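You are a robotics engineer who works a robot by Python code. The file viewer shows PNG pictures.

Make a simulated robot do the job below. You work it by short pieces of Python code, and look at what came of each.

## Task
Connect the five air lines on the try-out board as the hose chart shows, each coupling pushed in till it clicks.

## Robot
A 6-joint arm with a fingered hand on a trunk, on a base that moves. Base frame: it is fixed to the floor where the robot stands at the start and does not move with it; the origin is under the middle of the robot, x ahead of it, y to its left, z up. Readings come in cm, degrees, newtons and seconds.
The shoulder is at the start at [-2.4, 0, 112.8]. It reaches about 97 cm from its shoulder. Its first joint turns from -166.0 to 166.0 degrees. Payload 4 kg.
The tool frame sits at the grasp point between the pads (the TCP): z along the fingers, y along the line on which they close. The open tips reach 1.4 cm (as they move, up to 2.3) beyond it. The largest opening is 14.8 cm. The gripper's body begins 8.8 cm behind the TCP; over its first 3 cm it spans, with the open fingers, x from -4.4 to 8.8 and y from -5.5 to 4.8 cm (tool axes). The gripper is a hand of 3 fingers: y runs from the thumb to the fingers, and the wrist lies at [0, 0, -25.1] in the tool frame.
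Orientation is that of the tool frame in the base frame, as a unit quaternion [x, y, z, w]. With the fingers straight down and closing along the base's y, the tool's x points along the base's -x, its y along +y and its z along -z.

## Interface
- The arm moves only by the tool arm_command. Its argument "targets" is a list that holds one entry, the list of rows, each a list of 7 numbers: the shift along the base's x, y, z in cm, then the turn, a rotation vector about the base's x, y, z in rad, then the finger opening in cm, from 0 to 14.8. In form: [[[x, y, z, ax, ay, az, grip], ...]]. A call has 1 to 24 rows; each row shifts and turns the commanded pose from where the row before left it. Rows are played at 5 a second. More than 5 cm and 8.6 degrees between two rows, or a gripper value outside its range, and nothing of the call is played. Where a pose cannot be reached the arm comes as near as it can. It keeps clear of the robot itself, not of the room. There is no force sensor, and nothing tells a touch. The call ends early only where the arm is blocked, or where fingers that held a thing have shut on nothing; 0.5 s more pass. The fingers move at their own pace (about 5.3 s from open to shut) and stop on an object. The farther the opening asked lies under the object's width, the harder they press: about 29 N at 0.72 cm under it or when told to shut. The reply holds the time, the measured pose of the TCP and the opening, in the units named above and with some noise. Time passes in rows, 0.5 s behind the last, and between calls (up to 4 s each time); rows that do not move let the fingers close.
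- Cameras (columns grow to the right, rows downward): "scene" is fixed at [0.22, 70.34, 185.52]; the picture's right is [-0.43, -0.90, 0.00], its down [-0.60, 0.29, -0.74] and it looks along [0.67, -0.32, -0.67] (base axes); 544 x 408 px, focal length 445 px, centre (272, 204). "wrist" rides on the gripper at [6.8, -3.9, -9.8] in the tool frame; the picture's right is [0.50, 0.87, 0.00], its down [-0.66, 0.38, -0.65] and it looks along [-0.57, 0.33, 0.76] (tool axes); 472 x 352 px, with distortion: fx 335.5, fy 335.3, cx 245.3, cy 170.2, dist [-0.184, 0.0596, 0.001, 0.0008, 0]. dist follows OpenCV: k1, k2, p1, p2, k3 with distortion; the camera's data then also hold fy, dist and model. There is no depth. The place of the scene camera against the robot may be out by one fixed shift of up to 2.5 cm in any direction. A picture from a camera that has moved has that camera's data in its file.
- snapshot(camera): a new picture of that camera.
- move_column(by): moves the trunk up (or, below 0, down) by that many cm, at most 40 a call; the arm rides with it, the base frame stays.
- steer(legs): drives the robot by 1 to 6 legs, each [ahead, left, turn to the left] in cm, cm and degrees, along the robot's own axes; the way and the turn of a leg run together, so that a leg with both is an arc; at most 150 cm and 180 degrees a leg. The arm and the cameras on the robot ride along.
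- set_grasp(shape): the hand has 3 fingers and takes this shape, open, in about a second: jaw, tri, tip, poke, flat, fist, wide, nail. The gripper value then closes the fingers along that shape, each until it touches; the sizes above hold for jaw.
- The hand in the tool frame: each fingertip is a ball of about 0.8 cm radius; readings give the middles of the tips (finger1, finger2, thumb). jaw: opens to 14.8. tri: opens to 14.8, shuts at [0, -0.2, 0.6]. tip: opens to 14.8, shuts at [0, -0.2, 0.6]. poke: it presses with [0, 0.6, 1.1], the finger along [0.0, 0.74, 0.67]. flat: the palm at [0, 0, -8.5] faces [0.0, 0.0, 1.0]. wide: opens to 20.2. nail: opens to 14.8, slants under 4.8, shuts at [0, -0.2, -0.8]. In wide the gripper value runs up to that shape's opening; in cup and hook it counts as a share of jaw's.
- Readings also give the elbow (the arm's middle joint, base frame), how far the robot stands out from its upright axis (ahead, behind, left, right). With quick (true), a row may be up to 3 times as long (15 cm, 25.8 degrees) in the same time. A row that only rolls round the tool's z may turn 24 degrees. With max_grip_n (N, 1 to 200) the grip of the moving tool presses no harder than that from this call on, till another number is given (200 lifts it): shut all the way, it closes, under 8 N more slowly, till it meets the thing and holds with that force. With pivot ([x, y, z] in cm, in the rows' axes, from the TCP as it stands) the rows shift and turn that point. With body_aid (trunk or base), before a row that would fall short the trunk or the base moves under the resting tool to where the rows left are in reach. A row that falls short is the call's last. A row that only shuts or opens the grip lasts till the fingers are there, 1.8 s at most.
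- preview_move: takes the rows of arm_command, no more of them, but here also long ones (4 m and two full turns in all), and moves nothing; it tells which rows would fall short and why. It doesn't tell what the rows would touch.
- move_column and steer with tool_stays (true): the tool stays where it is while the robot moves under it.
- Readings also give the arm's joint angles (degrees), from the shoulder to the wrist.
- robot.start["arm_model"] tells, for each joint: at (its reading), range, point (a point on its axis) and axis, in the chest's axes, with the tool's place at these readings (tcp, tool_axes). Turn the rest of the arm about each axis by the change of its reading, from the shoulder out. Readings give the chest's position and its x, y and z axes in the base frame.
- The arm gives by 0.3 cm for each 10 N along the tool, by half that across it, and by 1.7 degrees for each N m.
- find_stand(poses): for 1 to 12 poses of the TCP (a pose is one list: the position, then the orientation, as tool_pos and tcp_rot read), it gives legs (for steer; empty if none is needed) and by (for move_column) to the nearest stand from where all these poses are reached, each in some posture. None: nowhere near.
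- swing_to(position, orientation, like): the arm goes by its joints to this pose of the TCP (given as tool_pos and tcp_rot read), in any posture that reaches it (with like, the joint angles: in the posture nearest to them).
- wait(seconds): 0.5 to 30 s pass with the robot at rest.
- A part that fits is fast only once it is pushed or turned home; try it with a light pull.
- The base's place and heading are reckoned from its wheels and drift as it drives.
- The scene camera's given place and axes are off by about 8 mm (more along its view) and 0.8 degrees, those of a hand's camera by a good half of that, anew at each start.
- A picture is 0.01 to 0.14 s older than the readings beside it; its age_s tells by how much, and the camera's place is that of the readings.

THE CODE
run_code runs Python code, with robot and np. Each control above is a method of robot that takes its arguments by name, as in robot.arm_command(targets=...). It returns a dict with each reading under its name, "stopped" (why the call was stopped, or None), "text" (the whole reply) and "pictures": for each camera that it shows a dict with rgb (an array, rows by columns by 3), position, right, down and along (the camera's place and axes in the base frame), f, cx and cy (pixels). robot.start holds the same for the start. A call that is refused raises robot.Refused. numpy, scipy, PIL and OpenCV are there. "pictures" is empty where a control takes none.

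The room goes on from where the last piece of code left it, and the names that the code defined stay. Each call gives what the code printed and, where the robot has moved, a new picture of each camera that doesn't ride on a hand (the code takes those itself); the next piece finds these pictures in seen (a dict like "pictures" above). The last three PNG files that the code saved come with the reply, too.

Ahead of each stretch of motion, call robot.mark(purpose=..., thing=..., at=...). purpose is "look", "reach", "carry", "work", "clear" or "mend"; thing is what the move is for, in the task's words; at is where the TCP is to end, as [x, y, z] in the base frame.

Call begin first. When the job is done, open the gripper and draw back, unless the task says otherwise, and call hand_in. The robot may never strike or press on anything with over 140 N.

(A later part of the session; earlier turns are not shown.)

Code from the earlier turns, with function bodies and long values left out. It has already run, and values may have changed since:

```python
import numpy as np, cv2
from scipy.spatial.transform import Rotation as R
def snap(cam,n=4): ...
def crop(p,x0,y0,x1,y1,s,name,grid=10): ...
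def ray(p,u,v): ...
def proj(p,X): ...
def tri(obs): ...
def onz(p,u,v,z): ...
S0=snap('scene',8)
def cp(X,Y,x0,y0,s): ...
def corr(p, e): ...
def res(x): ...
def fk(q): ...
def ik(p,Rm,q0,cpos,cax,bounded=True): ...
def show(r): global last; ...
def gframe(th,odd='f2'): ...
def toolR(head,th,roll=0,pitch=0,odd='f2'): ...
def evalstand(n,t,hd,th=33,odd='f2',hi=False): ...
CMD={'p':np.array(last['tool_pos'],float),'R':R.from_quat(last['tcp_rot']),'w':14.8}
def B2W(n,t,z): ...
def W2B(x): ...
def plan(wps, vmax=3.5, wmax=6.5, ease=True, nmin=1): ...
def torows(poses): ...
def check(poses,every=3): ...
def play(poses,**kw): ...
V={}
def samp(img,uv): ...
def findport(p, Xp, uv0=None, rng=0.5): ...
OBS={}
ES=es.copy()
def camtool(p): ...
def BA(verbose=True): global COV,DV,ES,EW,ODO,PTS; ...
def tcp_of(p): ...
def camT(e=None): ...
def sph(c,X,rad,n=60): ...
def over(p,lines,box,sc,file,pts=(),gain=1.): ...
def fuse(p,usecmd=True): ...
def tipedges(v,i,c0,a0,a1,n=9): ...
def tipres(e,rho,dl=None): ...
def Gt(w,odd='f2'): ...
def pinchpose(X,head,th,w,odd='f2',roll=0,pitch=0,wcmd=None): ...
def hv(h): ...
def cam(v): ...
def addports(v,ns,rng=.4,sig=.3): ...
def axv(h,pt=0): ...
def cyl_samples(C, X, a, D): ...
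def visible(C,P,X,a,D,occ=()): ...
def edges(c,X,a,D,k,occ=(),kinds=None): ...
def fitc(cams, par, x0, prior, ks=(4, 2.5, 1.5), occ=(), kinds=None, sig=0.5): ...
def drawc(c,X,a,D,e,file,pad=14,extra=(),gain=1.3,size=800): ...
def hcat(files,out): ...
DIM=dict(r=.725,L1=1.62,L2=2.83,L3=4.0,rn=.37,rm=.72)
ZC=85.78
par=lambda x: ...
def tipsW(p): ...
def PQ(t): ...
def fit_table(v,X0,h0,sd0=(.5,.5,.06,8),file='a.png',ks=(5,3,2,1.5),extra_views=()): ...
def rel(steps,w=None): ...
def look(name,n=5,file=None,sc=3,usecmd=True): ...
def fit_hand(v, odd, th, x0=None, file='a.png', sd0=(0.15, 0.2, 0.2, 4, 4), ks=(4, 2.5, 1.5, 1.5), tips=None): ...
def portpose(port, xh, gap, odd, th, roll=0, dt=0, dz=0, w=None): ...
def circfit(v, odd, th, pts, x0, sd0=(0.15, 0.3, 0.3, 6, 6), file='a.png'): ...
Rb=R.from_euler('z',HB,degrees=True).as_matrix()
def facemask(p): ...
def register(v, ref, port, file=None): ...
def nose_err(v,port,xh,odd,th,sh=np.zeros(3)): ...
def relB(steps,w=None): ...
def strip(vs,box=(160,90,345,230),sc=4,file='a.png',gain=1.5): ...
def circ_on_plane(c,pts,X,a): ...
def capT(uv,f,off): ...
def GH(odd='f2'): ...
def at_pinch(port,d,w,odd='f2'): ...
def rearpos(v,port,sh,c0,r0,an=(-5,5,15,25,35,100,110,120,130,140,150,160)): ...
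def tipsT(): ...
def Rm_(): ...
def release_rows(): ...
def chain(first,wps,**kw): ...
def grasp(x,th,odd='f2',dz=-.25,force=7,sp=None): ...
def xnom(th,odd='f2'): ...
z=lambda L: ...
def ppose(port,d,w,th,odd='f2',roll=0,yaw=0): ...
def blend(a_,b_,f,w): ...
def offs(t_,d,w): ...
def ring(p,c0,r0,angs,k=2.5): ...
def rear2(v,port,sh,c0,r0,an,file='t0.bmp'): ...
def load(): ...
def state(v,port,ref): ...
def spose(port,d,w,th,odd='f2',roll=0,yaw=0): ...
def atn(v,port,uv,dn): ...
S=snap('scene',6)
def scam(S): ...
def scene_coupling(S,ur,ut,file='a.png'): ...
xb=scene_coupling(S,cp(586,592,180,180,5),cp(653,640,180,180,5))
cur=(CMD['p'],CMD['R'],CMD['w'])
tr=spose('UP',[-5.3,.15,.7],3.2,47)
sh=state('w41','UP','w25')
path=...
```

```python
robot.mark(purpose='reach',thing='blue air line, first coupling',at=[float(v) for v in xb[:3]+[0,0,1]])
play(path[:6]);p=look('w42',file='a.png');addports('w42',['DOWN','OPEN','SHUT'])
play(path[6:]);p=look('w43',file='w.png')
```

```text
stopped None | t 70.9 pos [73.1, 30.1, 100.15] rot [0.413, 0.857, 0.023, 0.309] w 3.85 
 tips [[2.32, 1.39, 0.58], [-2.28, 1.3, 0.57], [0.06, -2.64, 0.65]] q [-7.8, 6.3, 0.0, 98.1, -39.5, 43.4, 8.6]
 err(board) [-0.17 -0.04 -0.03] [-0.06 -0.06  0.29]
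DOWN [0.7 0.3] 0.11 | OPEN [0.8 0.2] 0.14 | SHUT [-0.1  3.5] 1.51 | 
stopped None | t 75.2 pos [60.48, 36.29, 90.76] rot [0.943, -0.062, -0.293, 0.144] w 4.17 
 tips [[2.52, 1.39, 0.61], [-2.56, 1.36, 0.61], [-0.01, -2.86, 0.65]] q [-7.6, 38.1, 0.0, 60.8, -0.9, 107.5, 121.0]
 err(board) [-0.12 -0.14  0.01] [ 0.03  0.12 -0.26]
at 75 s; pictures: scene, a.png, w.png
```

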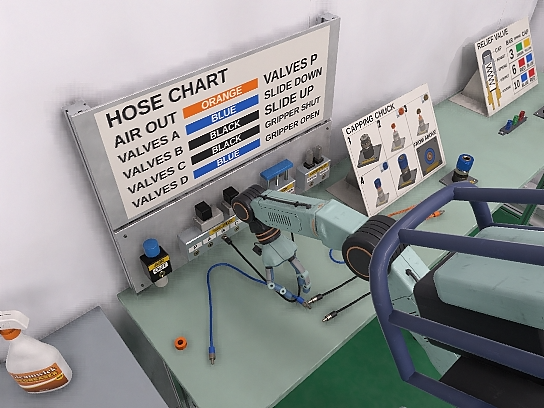

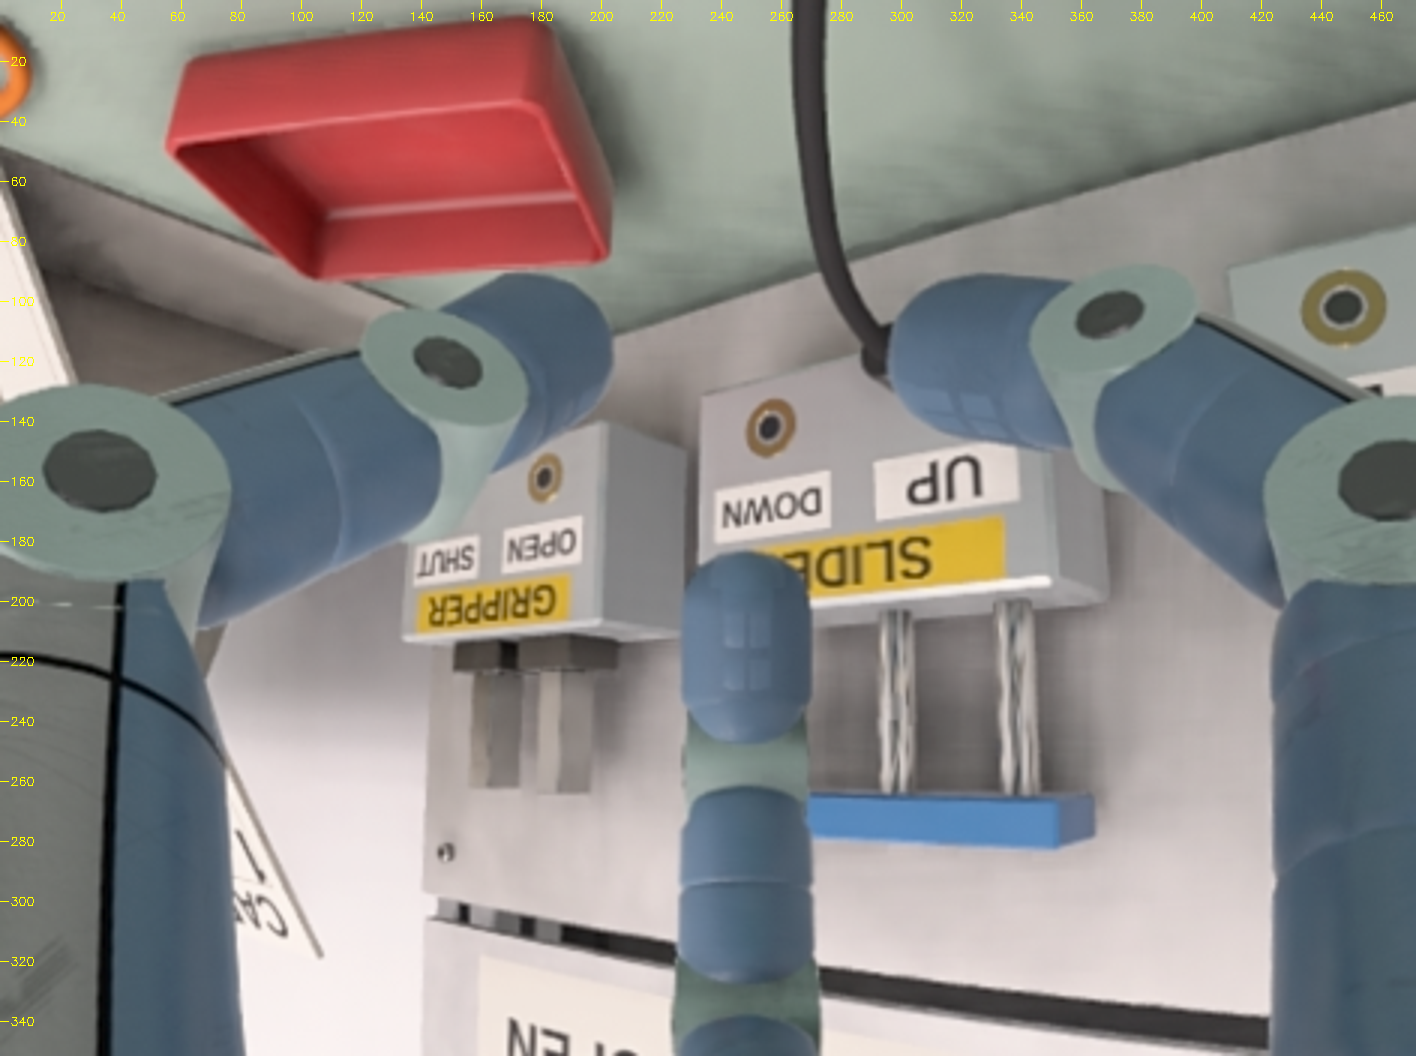

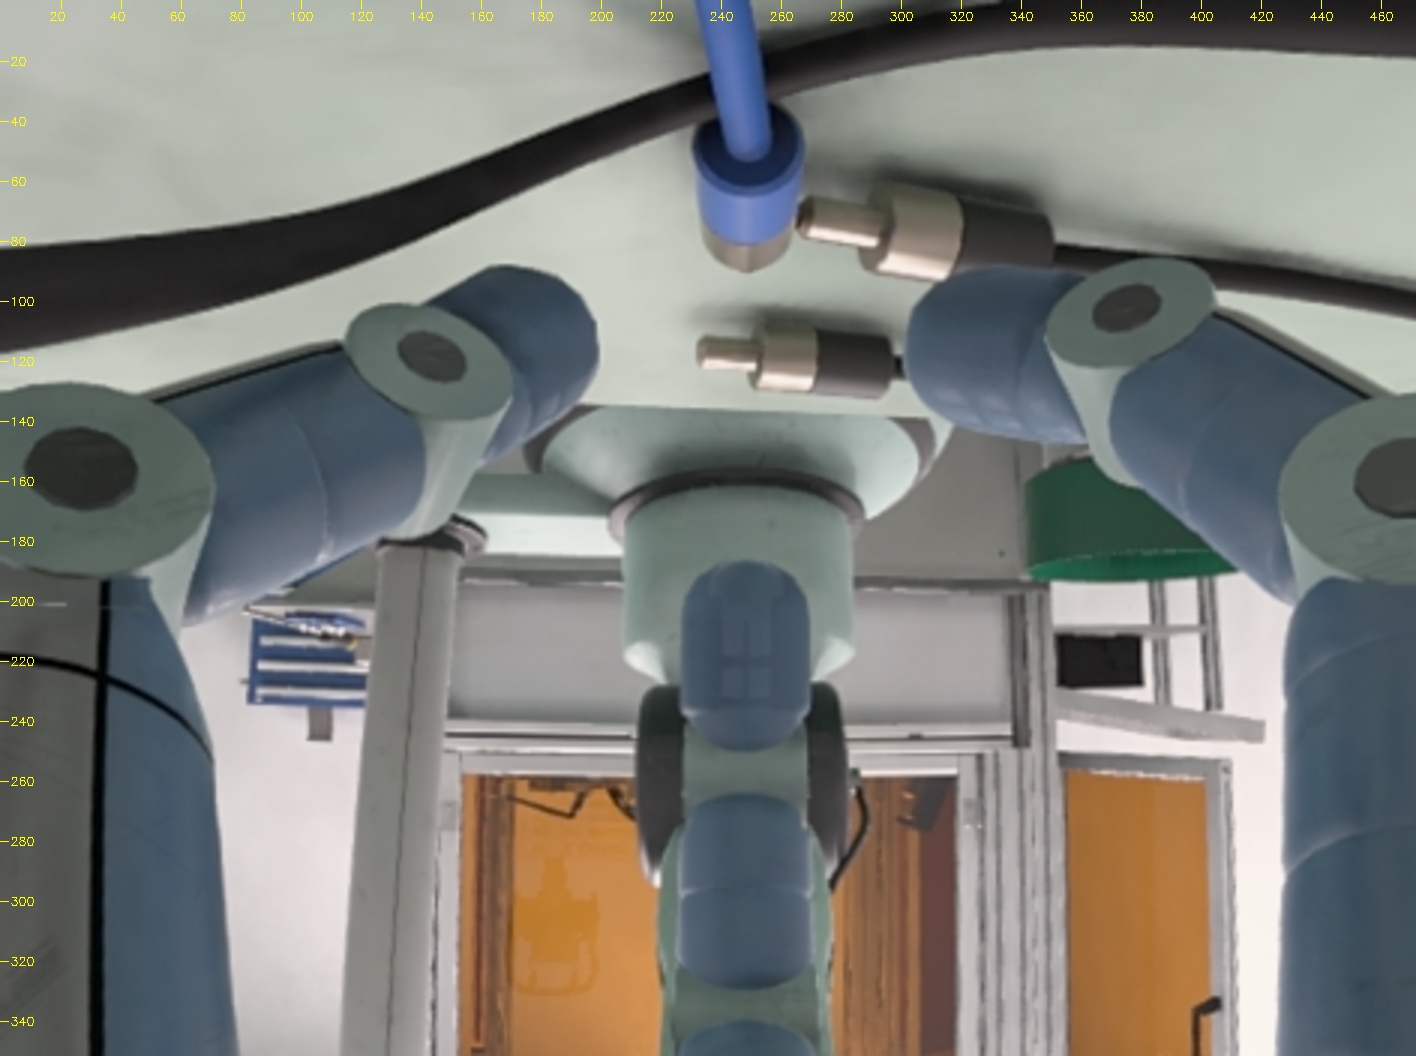

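```python
BA(False)
x=fit_table('w43',onz(cam('w43'),*cp(748,149,0,0,3),ZC),-157)
c=cam('w43');sc_=scam(S);Rc=R.from_euler('z',x[3],degrees=True).as_matrix()
poly=np.array([cp(*u,180,180,5) for u in[(258,315),(330,390),(400,465),(452,522),(500,572),(530,598),(555,606),(578,600),(594,578),(598,545),(590,480),(577,380),(565,290),(557,235)]])
def dist_poly(u,poly):
    A,Bq=poly[:-1],poly[1:];t_=np.clip(((u-A)*(Bq-A)).sum(1)/((Bq-A)**2).sum(1),0,1);return np.linalg.norm(A+t_[:,None]*(Bq-A)-u,axis=1).min()
for uv,wd in[((0,298),100),((150,280),90),((300,252),78),((400,222),68),((500,178),58),((600,134),52),((700,98),46),((800,66),46),((900,38),48),((1000,22),50)]:
    o_,d_=ray(c,*cp(*uv,0,0,3));ts=np.arange(4,20,.05);P=o_+ts[:,None]*d_;dd=np.array([dist_poly(u,poly) for u in proj(sc_,P)])
    d2=ray(c,*cp(uv[0],uv[1]+wd,0,0,3))[1];L=.62/np.linalg.norm(d2-d_)
    print(uv,'by width',((o_+L*d_-x[:3])@Rc).round(1),'by scene',[((P[i]-x[:3])@Rc).round(1) for i in range(1,len(ts)-1) if dd[i]<=dd[i-1] and dd[i]<dd[i+1] and dd[i]<2])
xk=fit_table('w43',onz(c,*cp(880,366,0,0,3),ZC),99,file='b.png')
over(V['w43'],[],(215,20,365,140),8,'c.png')
```

```text
s0 0.2; w0 0.19; w1 0.09; w13 0.04; w2 0.1; w22 0.05; w24 0.02; w3 0.1; w4 0.08; w42 0.07; w5 0.08; w6 0.07; w9 0.09; 
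cost 29.4468797731735 272 EW [-0.141 -0.094  0.884] [-0.065 -0.013 -0.289] sd [0.028 0.029 0.032] [0.059 0.069 0.057] odo [-0.09  -0.15  -0.008]
board heading 15.575447677312955
coupling [67.335 18.761 85.817] heading -156.9 sd [0.06  0.027 0.034 0.322] rms 0.82 n 46
(0, 298) by width [-6.9 -4.6  5.1] by scene [array([-7.6, -4.1,  5.4])]
(150, 280) by width [-6.2 -4.1  4.7] by scene [array([-6.3, -4. ,  4.8])]
(300, 252) by width [-5.1 -3.5  4. ] by scene [array([-4.4, -3.9,  3.7])]
(400, 222) by width [-4.  -3.2  3.2] by scene [array([-2.9, -3.6,  2.7])]
(500, 178) by width [-2.6 -2.7  2. ] by scene [array([-1.7, -2.9,  1.5])]
(600, 134) by width [-1.5 -1.8  0.8] by scene [array([-1.1, -1.8,  0.5])]
(700, 98) by width [-0.2 -0.7 -0.6] by scene [array([-0.9, -0.6, -0.1])]
(800, 66) by width [-0.3  0.7 -1. ] by scene [array([-1.2,  0.6, -0.4])]
(900, 38) by width [-0.9  2.  -1. ] by scene [array([-1.7,  1.9, -0.5])]
(1000, 22) by width [-1.5  3.2 -0.9] by scene [array([-2.4,  2.9, -0.2])]
coupling [58.264 14.644 85.748] heading 98.8 sd [0.104 0.046 0.038 0.793] rms 0.74 n 60
at 75 s; pictures: a.png, b.png, c.png
```

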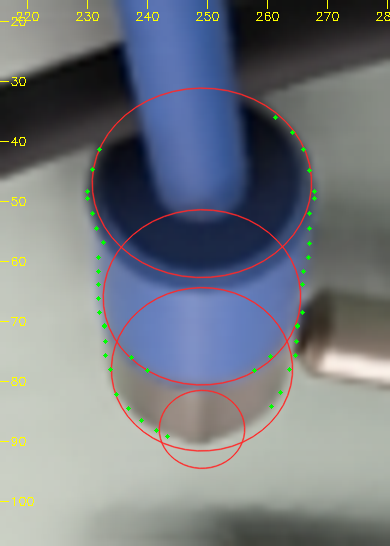

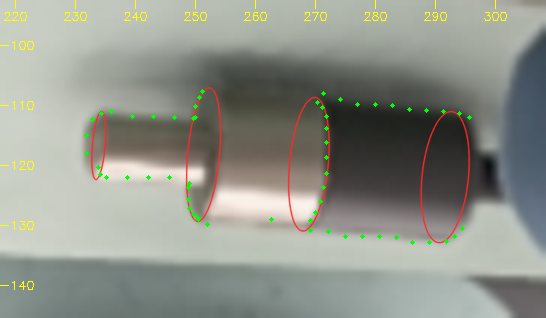

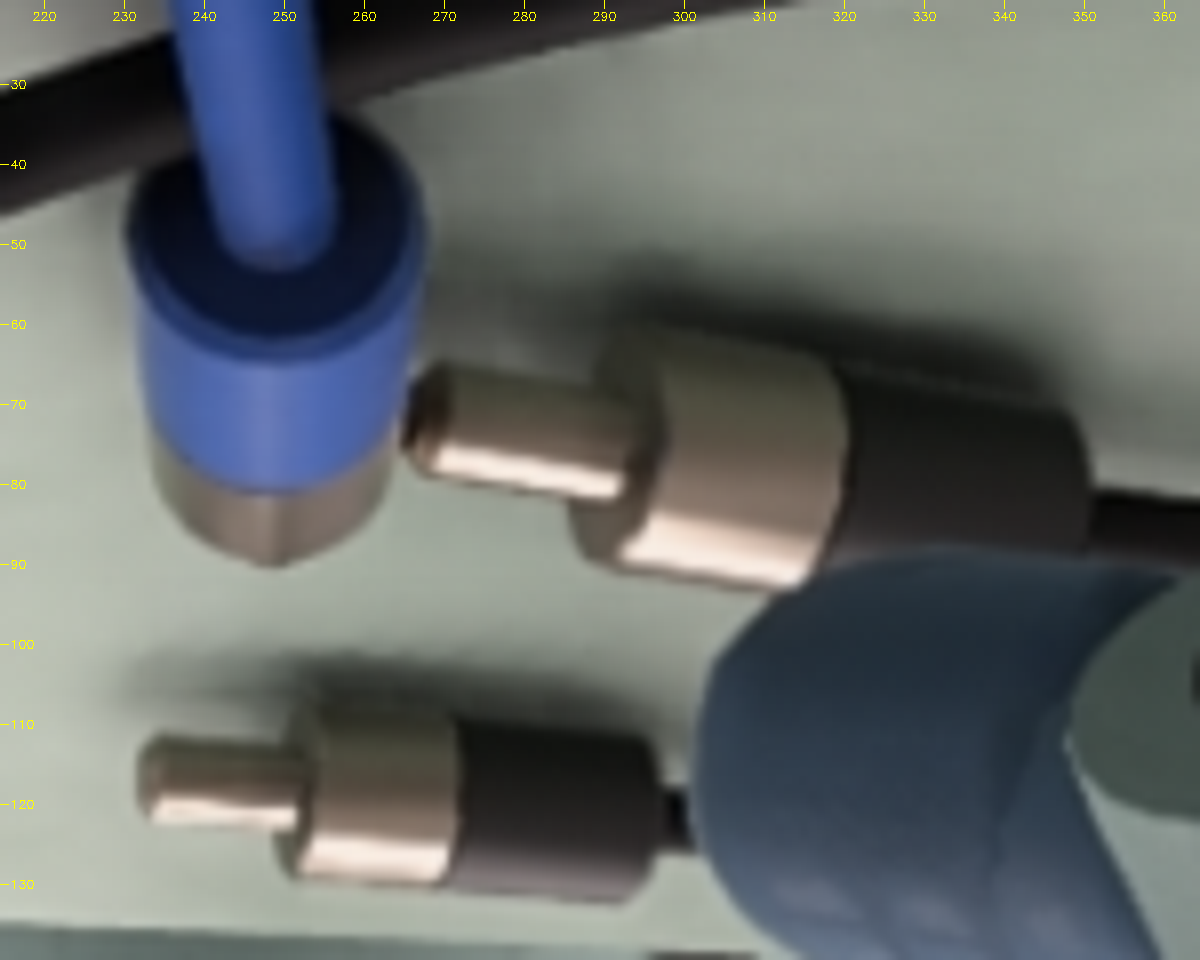

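```python
DIM.update(rn=.35,L3=4.05)
def fit_table2(v,X0,h0,p0=0,sd0=(.5,.5,.25,8,4),file='a.png',ks=(4,3,2,1.5)):
    p=V[v];c=cam(v);par=lambda x:(x[:3],axv(x[3],x[4]),DIM);x0=np.r_[X0,h0,p0]
    pri=lambda x:np.r_[(x-x0)/sd0,(min(x[2],x[2]+2.83*np.sin(np.radians(x[4])))-ZC)/.06]
    x,sd,ee,rms=fitc([c],par,x0,pri,ks=ks,occ=[(t,.9) for t in tipsW(p)])
    print('coupling',W2B(x[:3]),'heading,pitch',x[3:].round(1),'sd',sd,'rms',round(rms,2),'n',ee[0][0].sum());drawc(c,*par(x),ee[0],file,size=600);return x
x=fit_table2('w43',onz(cam('w43'),249,48.5,ZC+.25),-157,-5)
TH=42;G=x[:3]+hv(x[3])*.6;G[2]=ZC+.15
path=plan([pinchpose(G+[0,0,1.3],x[3],TH,3.6),pinchpose(G+[0,0,.3],x[3],TH,3.1)],vmax=1.3,wmax=5);check(path,2)
play(path);p=look('w44',file='w.png');x=fit_table2('w44',x[:3],x[3],-3,file='b.png')
```

```text
coupling [67.599 18.791 86.065] heading,pitch [-157.3   -4.8] sd [0.06  0.028 0.043 0.247 0.483] rms 0.6 n 55
1 tcp [66.6 18.7 89.3] cam [78.9 20.2 91.6] wr [ 82.9  20.7 108.3] q [ -8.  38.  64.  -1. 107. 121.] e 0.0 dq 2
3 tcp [66.5 18.7 87.5] cam [78.8 20.2 89.5] wr [ 83.2  20.7 106.1] q [ -8.  40.  64.  -1. 106. 121.] e 0.0 dq 1
stopped None | t 76.3 pos [58.97, 35.63, 87.5] rot [0.932, -0.059, -0.322, 0.157] w 3.03 
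 tips [[1.95, 1.24, 0.61], [-1.99, 1.17, 0.68], [-0.04, -2.38, 0.62]] q [-7.4, 39.8, 0.0, 65.0, -0.9, 105.4, 120.7]
 err(board) [-0.17 -0.14  0.04] [ 0.26  0.01 -0.03]
coupling [66.728 18.754 85.999] heading,pitch [-155.    -5.5] sd [0.075 0.033 0.023 0.296 0.486] rms 0.69 n 44
at 76 s; pictures: scene, a.png, w.png, b.png
```

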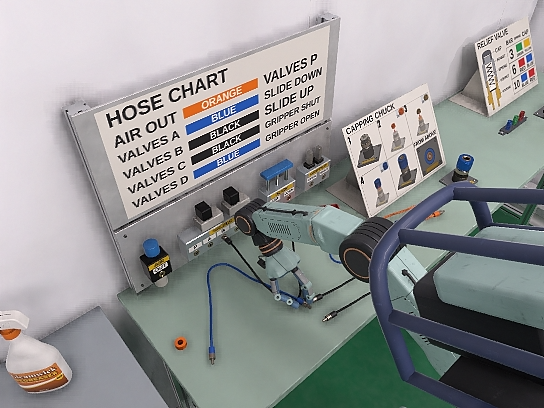

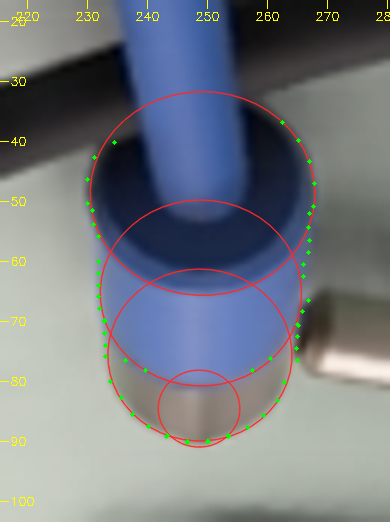

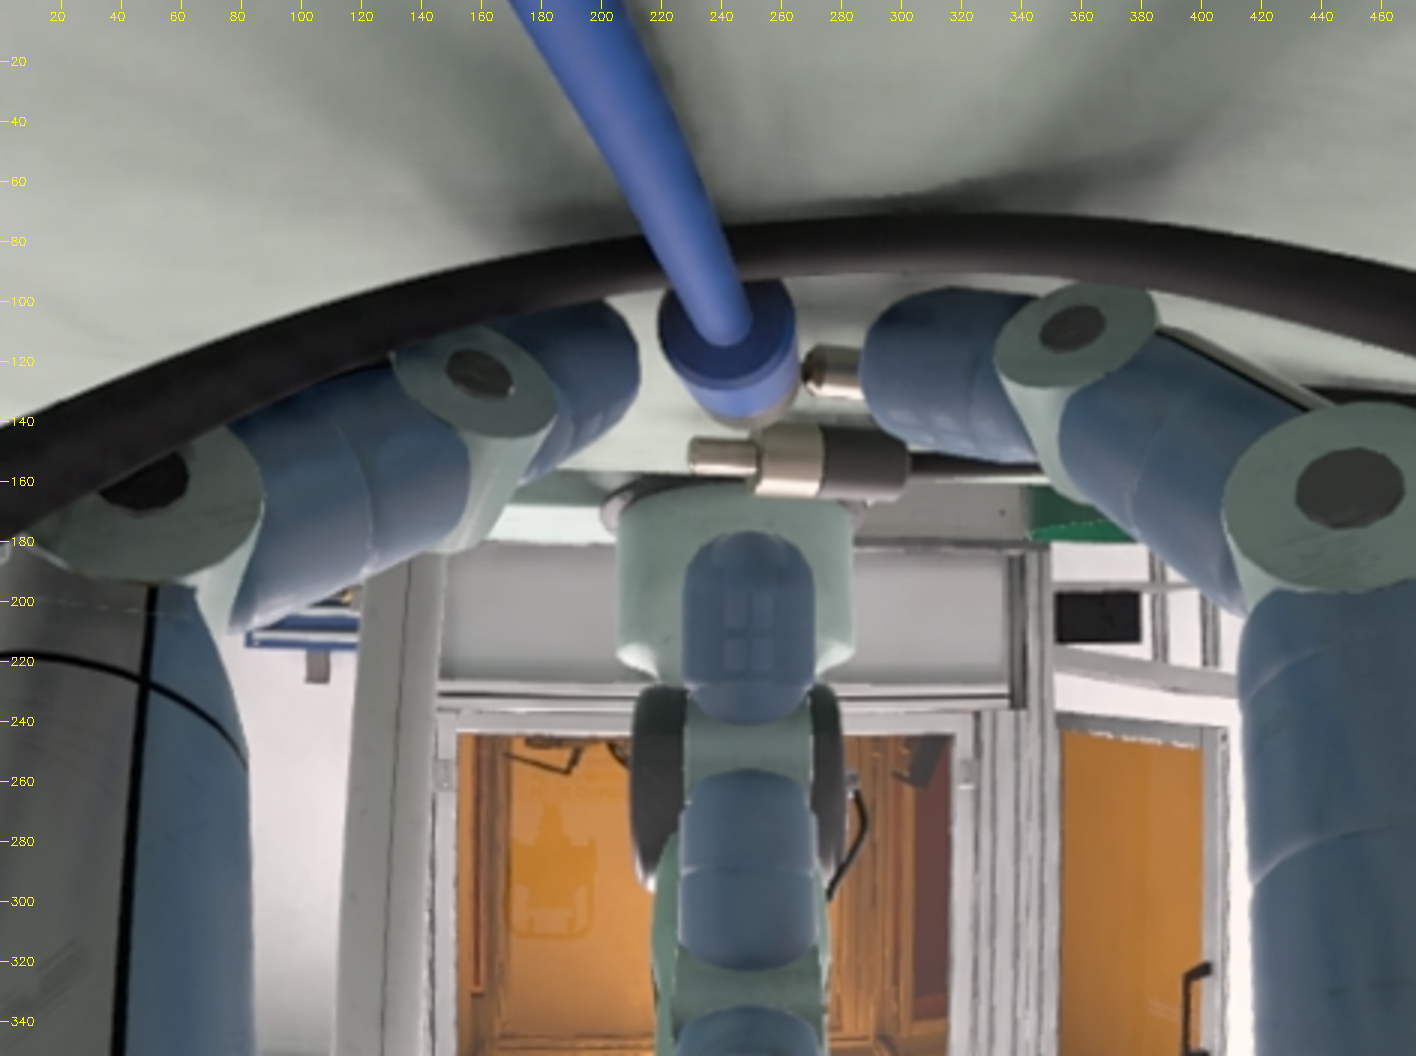

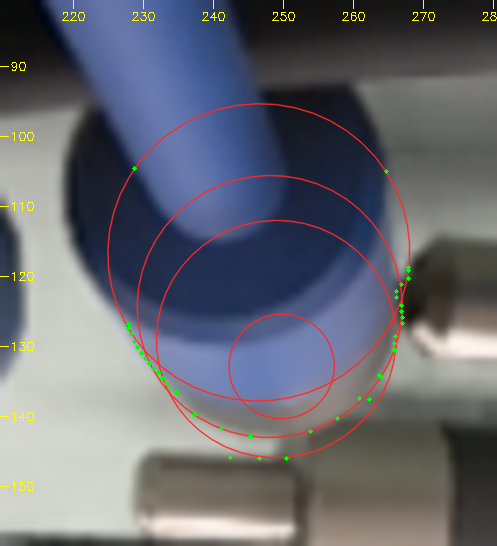

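```python
def init_from(v,uv,rpx):
    c=cam(v);o_,d_=ray(c,*uv);d2=ray(c,uv[0]+rpx,uv[1])[1];return o_+d_*DIM['r']/np.linalg.norm(d2-d_)
X0=init_from('w44',(241.7,107.5),23);print(W2B(X0))
x=fit_table2('w44',X0,-150,-4,file='b.png',ks=(2.5,2,1.5))
```

```text
[67.432 18.998 85.916]
coupling [67.535 19.018 85.938] heading,pitch [-152.4   -3.1] sd [0.049 0.021 0.019 0.24  0.372] rms 0.61 n 54
at 76 s; pictures: b.png
```

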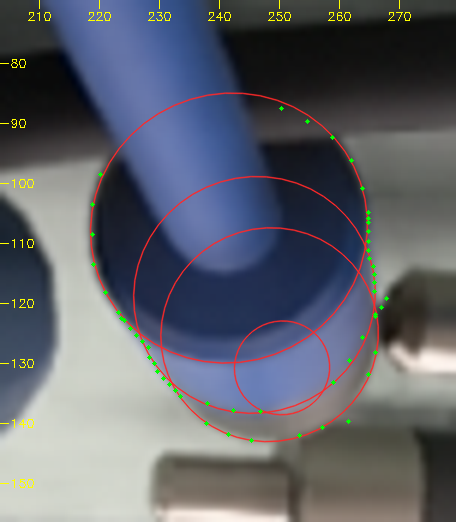

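```python
TH=43;hc=x[3];G=x[:3]+hv(hc)*.55+Rb@[.1,.08,0];G[2]=ZC-.05
path=[PQ(pinchpose(G+[0,0,d_],hh,TH,w,wcmd=wc)) for d_,hh,w,wc in[(.3,hc-2.5,2.8,3.0),(.08,hc,2.4,2.6),(0,hc,2.05,2.1),(0,hc,1.9,1.2),(0,hc,1.9,1.2)]]
play(path,max_grip_n=7);p=look('w45',usecmd=False);strip(['w44','w45']);print(tipsT())
```

```text
stopped None | t 77.9 pos [59.18, 36.06, 86.92] rot [0.93, -0.02, -0.322, 0.174] w 1.91 
 tips [[1.13, 0.9, 0.4], [-0.95, 0.46, 0.34], [0.01, -1.59, 0.54]] q [-8.9, 41.8, 0.0, 62.8, -3.4, 106.8, 117.8]
 err(board) [-0.19 -0.06  0.15] [ 0.26  0.01 -0.19]
[[ 1.115  1.105  0.525]
 [-0.982  0.641  0.361]
 [-0.077 -1.305  0.637]]
at 78 s; pictures: scene, a.png
```

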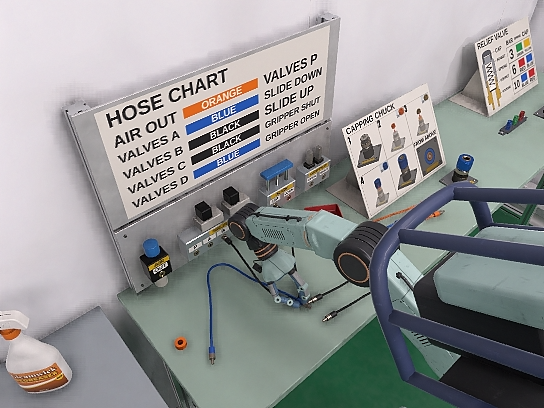

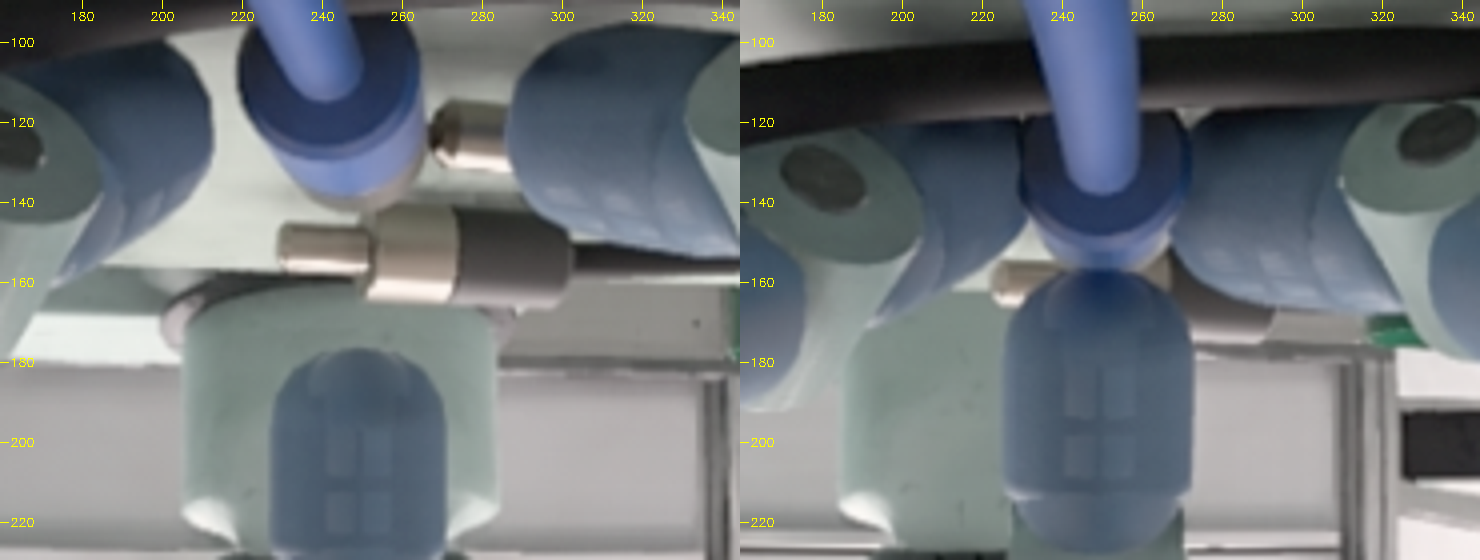

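```python
TH=45;xh=xnom(TH)
robot.mark(purpose='carry',thing='blue air line, coupling for SLIDE DOWN',at=[float(v) for v in portpose('DOWN',xh,0,'f2',TH)[0]])
lift=rel([[0,0,.4],[0,0,.8],[0,0,1.2]])
path=chain(lift,[pinchpose(B2W(67,16,91),-125,TH,1.6,wcmd=1.2,pitch=3),pinchpose(B2W(71.5,8,94.5),-70,TH,1.6,wcmd=1.2,pitch=3),pinchpose(B2W(80,2,96.3),-8,TH,1.6,wcmd=1.2,pitch=7),portpose('DOWN',xh,2.0,'f2',TH,dz=2.0)],vmax=2.8,wmax=7);check(path,2)
play(path[:18],max_grip_n=9);p=look('w46');strip(['w45','w46'])
```

```text
1 tcp [66.9 18.9 88. ] cam [79.  21.5 89.8] wr [ 83.6  22.5 106.3] q [ -9.  41.  62.  -4. 108. 118.] e 0.0 dq 1
3 tcp [66.9 18.6 89.6] cam [78.8 21.9 91.4] wr [ 83.3  23.1 107.9] q [-10.  40.  62.  -6. 110. 115.] e 0.0 dq 3
5 tcp [66.9 17.1 91. ] cam [77.7 23.1 93. ] wr [ 81.7  25.3 109.6] q [-12.  37.  65. -14. 108. 105.] e 0.0 dq 5
7 tcp [66.9 15.5 92.2] cam [76.  23.8 94.3] wr [ 79.3  26.8 110.9] q [-14.  33.  71. -21. 103.  95.] e 0.0 dq 5
9 tcp [67.5 13.5 93.3] cam [74.4 23.8 95.3] wr [ 76.9  27.4 111.9] q [-16.  29.  77. -29.  97.  85.] e 0.0 dq 5
11 tcp [68.7 11.4 94.2] cam [73.1 23.  96.2] wr [ 74.6  27.1 112.8] q [-16.  25.  82. -36.  90.  76.] e 0.0 dq 5
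13 tcp [70.2  9.3 95. ] cam [71.8 21.6 97. ] wr [ 72.3  26.  113.6] q [-15.  20.  88. -42.  82.  67.] e 0.0 dq 4
15 tcp [71.7  7.6 95.6] cam [70.3 19.9 97.6] wr [ 69.8  24.2 114.3] q [-14.  16.  94. -47.  72.  58.] e 0.0 dq 5
17 tcp [73.3  6.1 96.1] cam [69.  17.7 98.4] wr [ 67.7  21.6 115. ] q [-12.  12. 100. -51.  62.  48.] e 0.0 dq 5
19 tcp [74.9  4.8 96.6] cam [68.2 15.  99.1] wr [ 66.1  18.3 115.8] q [ -8.   8. 103. -52.  50.  36.] e 0.0 dq 6
21 tcp [76.9  3.5 97. ] cam [67.9 11.9 99.7] wr [ 65.4  14.4 116.5] q [ -3.   6. 105. -49.  38.  20.] e 0.0 dq 9
23 tcp [79.1  2.4 97.2] cam [ 68.5   8.4 100.1] wr [ 65.6  10.1 116.9] q [  3.   6. 104. -36.  27.  -6.] e 0.0 dq 15
25 tcp [82.   1.3 97.3] cam [70.1  4.7 99.7] wr [ 66.4   5.7 116.4] q [  9.   8. 102. -10.  18. -44.] e 0.0 dq 20
26 tcp [83.8  0.8 97.3] cam [71.6  2.9 99.3] wr [ 67.2   3.5 115.9] q [ 12.  11. 100.  12.  16. -71.] e 0.0 dq 27
27 tcp [85.8  0.3 97.2] cam [73.4  1.1 98.8] wr [ 68.4   1.3 115.3] q [ 14.  13.  97.  34.  17. -99.] e 0.0 dq 28
28 tcp [86.9  0.1 97.2] cam [74.4  0.1 98.6] wr [ 69.1   0.1 114.9] q [  15.   15.   95.   43.   19. -110.] e 0.0 dq 11
stopped None | t 82.0 pos [68.92, 25.45, 96.15] rot [0.626, 0.697, -0.08, 0.342] w 1.59 
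 tips [[1.0, 0.87, 0.52], [-0.59, 0.33, 0.19], [0.01, -1.59, 0.54]] q [-11.6, 11.7, 0.0, 99.8, -50.7, 61.8, 47.9]
 err(board) [-0.03 -0.05  0.04] [-0.2   0.35  0.21]
at 82 s; pictures: scene, a.png
```

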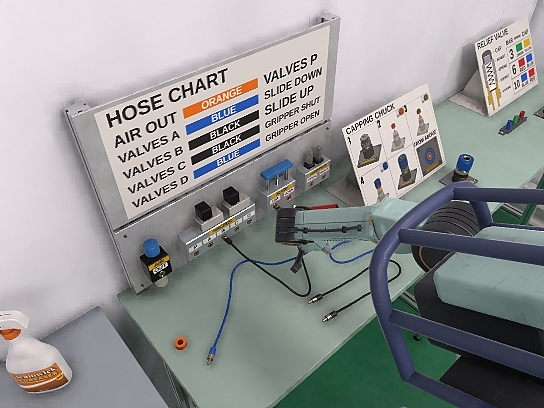

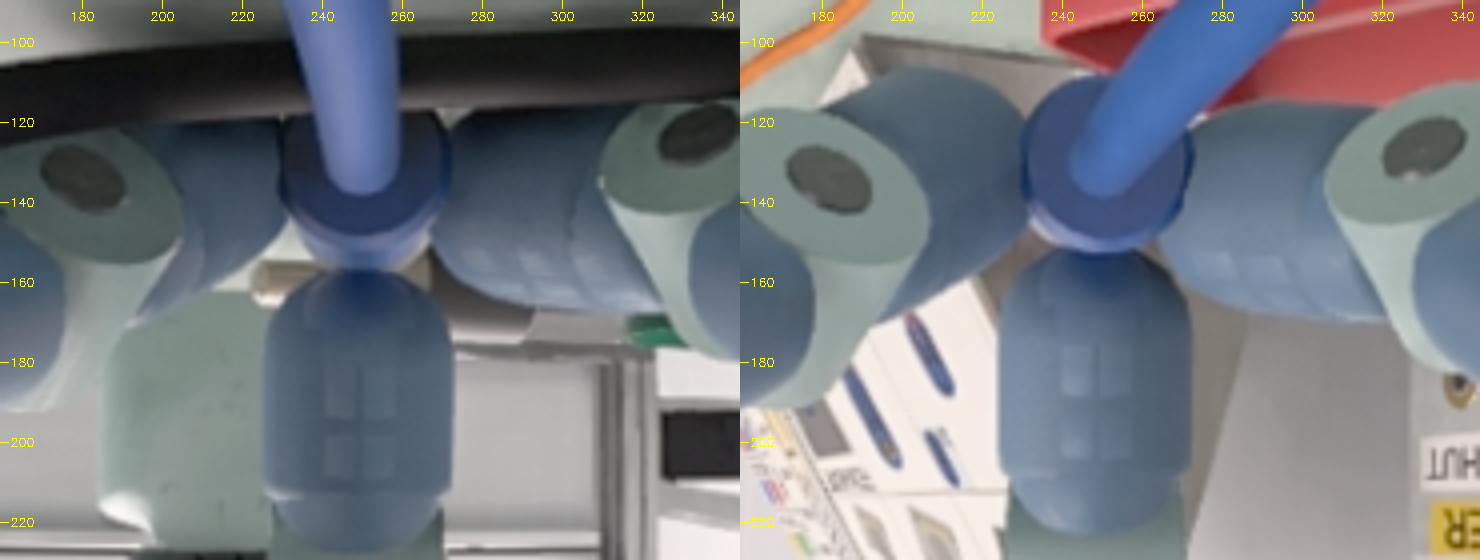

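```python
TH=51;xh=xnom(TH)
path=plan([pinchpose(B2W(80,2,96.3),-8,45,1.6,wcmd=1.2,pitch=6),portpose('DOWN',xh,2.0,'f2',TH,dz=2.0)],vmax=2.5,wmax=7);check(path,2)
play(path,max_grip_n=7);p=look('w47',file='w.png');over(p,[],(205,90,295,175),10,'b.png',gain=1.5)
```

```text
1 tcp [74.3  5.1 96.5] cam [68.2 15.8 98.9] wr [ 66.3  19.3 115.6] q [ -9.   9. 103. -52.  53.  40.] e 0.0 dq 6
3 tcp [76.1  3.8 96.9] cam [67.7 12.8 99.4] wr [ 65.2  15.7 116.2] q [ -4.   6. 106. -52.  41.  26.] e 0.0 dq 7
5 tcp [78.4  2.7 97.2] cam [68.1  9.5 99.8] wr [ 65.1  11.6 116.6] q [  1.   6. 106. -44.  29.   6.] e 0.0 dq 12
7 tcp [80.9  1.7 97.3] cam [69.3  6.  99.6] wr [ 65.6   7.3 116.4] q [  7.   7. 104. -24.  19. -26.] e 0.0 dq 16
8 tcp [82.4  1.2 97.3] cam [70.3  4.4 99. ] wr [ 65.6   5.4 115.5] q [ 10.   8. 104.  -8.  13. -47.] e 0.0 dq 21
9 tcp [84.   0.7 97.3] cam [71.7  2.7 98.3] wr [ 66.    3.4 114.5] q [ 12.  10. 104.  28.   9. -87.] e 0.0 dq 41
10 tcp [85.8  0.3 97.2] cam [73.3  1.  97.6] wr [ 66.8   1.2 113.5] q [  15.   12.  102.   65.   12. -129.] e 0.0 dq 42
11 tcp [86.8  0.1 97.2] cam [74.2  0.1 97.3] wr [ 67.3   0.1 113. ] q [  16.   14.  101.   75.   15. -142.] e 0.0 dq 13
stopped None | t 85.2 pos [83.44, 23.18, 97.18] rot [0.115, 0.895, 0.166, 0.397] w 1.49 
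 tips [[1.0, 0.87, 0.52], [-0.62, 0.42, 0.36], [0.01, -1.59, 0.54]] q [15.9, 13.8, 0.0, 100.6, 75.6, 14.4, -142.5]
 err(board) [-0.16 -0.15 -0.03] [ 0.01  0.01 -0.19]
at 85 s; pictures: scene, w.png, b.png
```

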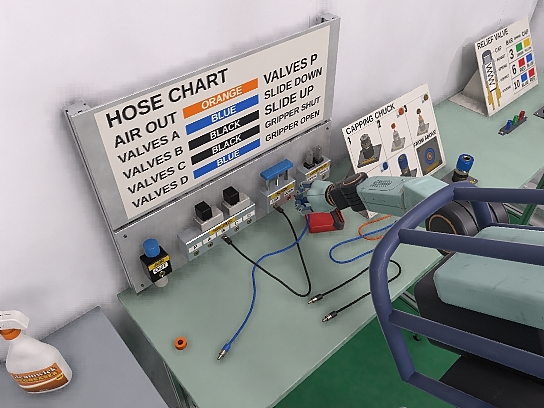

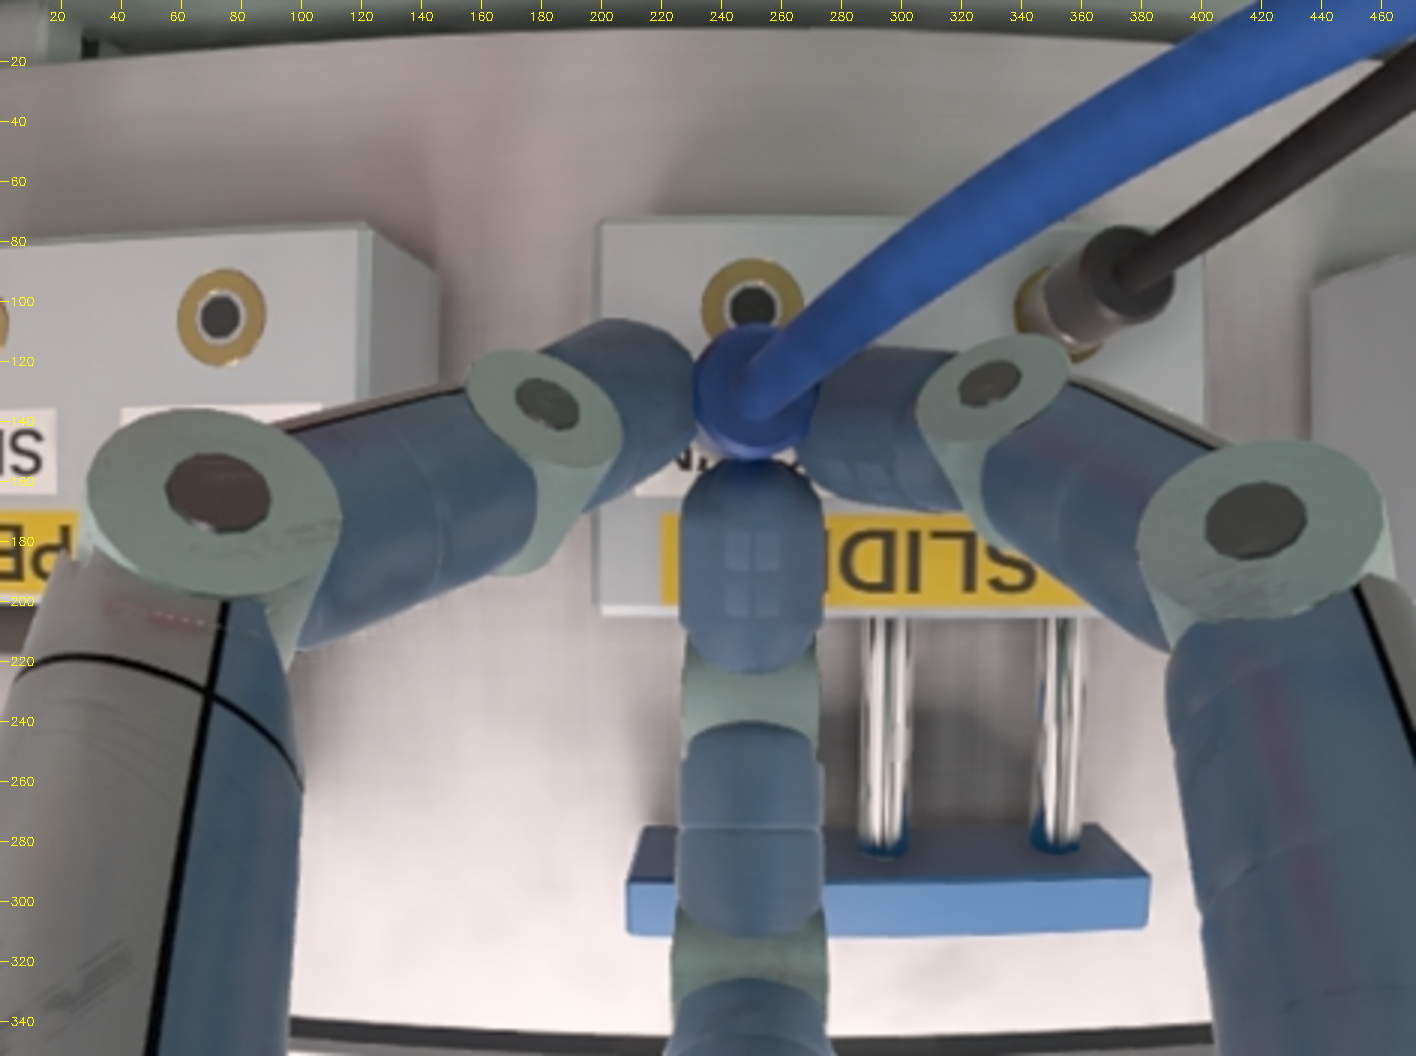

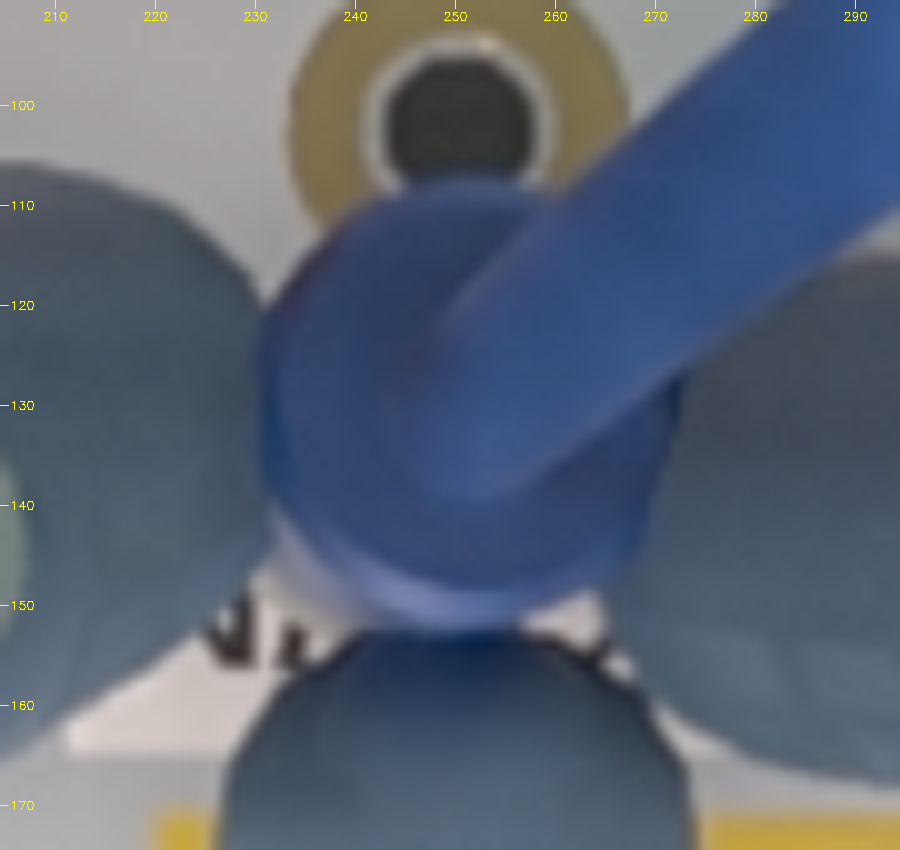

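```python
addports('w47',['OPEN']);OBS['w47','DOWN']=(np.array(cp(460,130,205,90,10)),.4);BA(False)
xh=circfit('w47','f2',TH,{(0,.745):z([(470,173),(400,184),(335,222),(280,278),(257,335),(545,187),(688,375),(640,555),(580,596),(525,615)]),
 (2.83,.735):z([(270,568),(300,602),(338,628)]),(1.62,.745):z([(282,545),(320,590),(370,622),(450,637),(500,626)])},np.r_[xh[:3],-4,0],sd0=(.15,.3,.3,15,15),file='c.png')
path=plan([portpose('DOWN',xh,1.3,'f2',TH,dz=.5),portpose('DOWN',xh,.45,'f2',TH,dt=.1)],vmax=1.,wmax=3);check(path,9)
play(path);p=look('w48');sh=register('w48','w47','DOWN');over(p,[],(205,90,295,175),10,'b.png',gain=1.5)
xa=fit_hand('w48','f2',TH,xh,'a.png',ks=(2,1.5));e=nose_err('w48','DOWN',xh,'f2',TH,sh);e=nose_err('w48','DOWN',xa,'f2',TH,sh)
```

```text
OPEN [1.  1.5] 0.11 | 
s0 0.2; w0 0.19; w1 0.09; w13 0.04; w2 0.11; w22 0.05; w24 0.02; w3 0.1; w4 0.08; w42 0.06; w47 0.07; w5 0.08; w6 0.08; w9 0.08; 
cost 30.90296850398748 276 EW [-0.146 -0.098  0.874] [-0.086  0.004 -0.279] sd [0.027 0.028 0.031] [0.056 0.064 0.054] odo [-0.106 -0.114 -0.008]
board heading 15.576889160457494
in hand [-0.541  0.072 -1.014 -3.567  0.911] nose [ 3.45  -0.177 -0.95 ] res [ 0.1  0.2 -0.3  0.4  0.1 -0.2 -1.3  0.9  0.3  0.   0.5  0.5  0.6 -1.4 -1.  -0.4  0.1 -0.3  0.6  0.2  0.   0.   0.1]
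3 tcp [88.2  0.2 95.2] cam [75.7 -0.6 95.5] wr [ 69.   -1.  111.3] q [  16.   18.   97.   75.   18. -145.] e 0.0 dq 1
stopped None | t 86.5 pos [84.9, 23.81, 95.29] rot [0.088, 0.901, 0.174, 0.388] w 1.48 
 tips [[1.0, 0.87, 0.52], [-0.7, 0.42, 0.26], [0.01, -1.59, 0.54]] q [16.5, 17.7, 0.0, 97.3, 76.5, 17.6, -146.1]
 err(board) [-0.06 -0.01  0.07] [-0.25 -0.24 -0.37]
face shift [ 0.008  0.039 -0.006] corr 0.98 n 3695
in hand [-0.427  0.05  -0.999 -3.044  1.65 ] sd [0.082 0.011 0.01  0.483 0.576] rms 0.67 n 25 
 tips [[0.56, 1.2, 0.34], [1.14, -0.04, 1.47], [0.34, -1.42, 0.04]] nose [ 3.566 -0.162 -0.884]
nose - port (n,t,z) [-0.463 -0.002  0.044] yaw,pitch [-0.3  0.3]
nose - port (n,t,z) [-0.348  0.02   0.109] yaw,pitch [0.3 1. ]
at 86 s; pictures: scene, c.png, b.png, a.png
```

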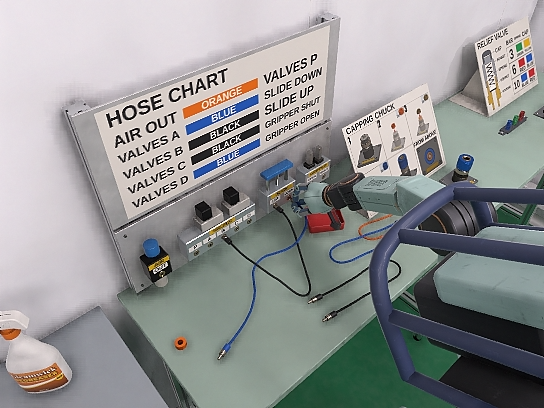

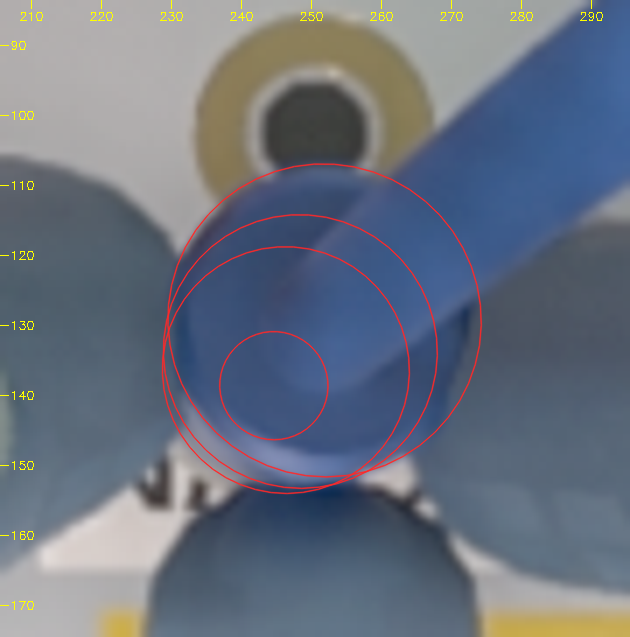

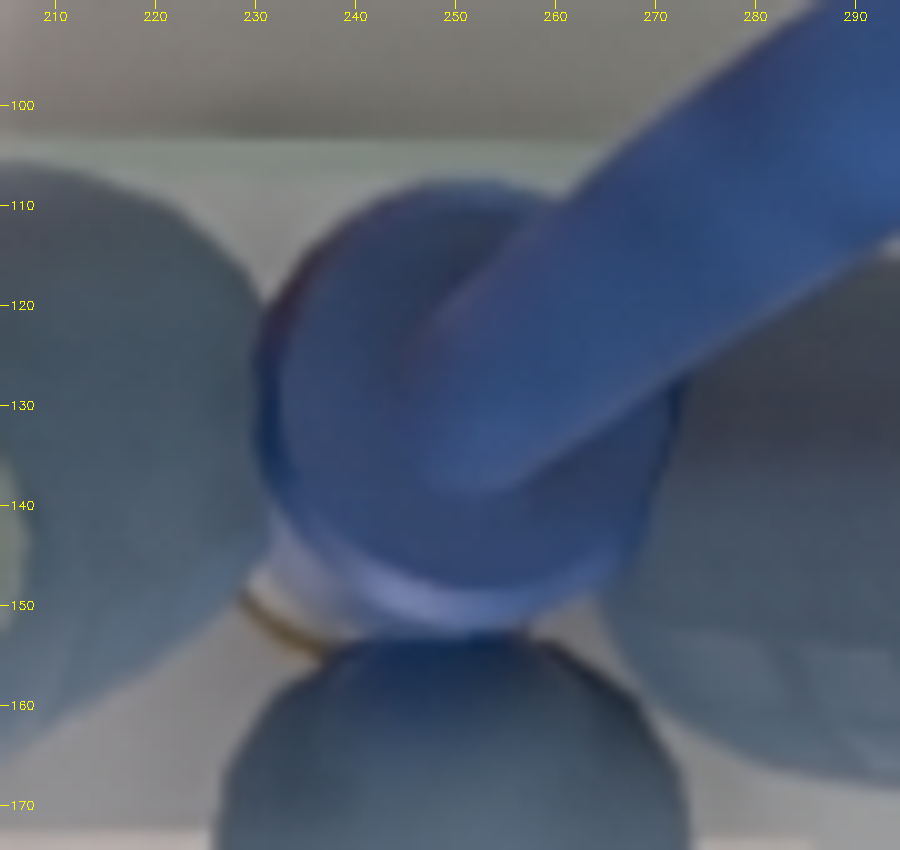

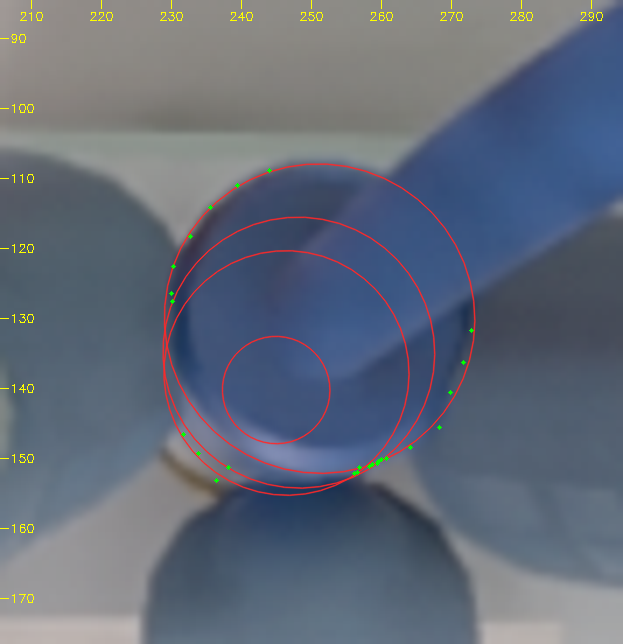

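```python
robot.mark(purpose='work',thing='blue air line, coupling into SLIDE DOWN',at=[float(v) for v in spose('DOWN',[-3.6,0,.15],1,52)[0]])
play(relB([[.35,0,-.07],[.4,0,0],[.35,0,0],[.3,0,0]]),max_grip_n=9);sh=state('w49','DOWN','w48');e=nose_err('w49','DOWN',xh,'f2',TH,sh);strip(['w48','w49'])
```

```text
stopped None | t 87.8 pos [86.21, 24.09, 95.19] rot [0.087, 0.901, 0.175, 0.388] w 1.25 
 tips [[0.67, 0.36, 0.25], [-0.54, 0.19, 0.2], [0.0, -1.02, 0.23]] q [16.1, 19.6, 0.0, 94.2, 72.6, 17.6, -141.8]
 err(board) [-0.12 -0.09  0.04] [-0.2  -0.29 -0.22]
face shift [0.007 0.017 0.049] corr 0.97 n 9135
tcp-port [-2.544  0.005  0.927] actual-cmd [-0.005 -0.056 -0.008] load 2 
tips [[-2.72, 0.87, 0.18], [-1.56, -0.18, 1.49], [-2.58, -1.24, 0.18]]
nose - port (n,t,z) [ 0.95   0.033 -0.061] yaw,pitch [-0.1  0.3]
at 88 s; pictures: scene, a.png
```

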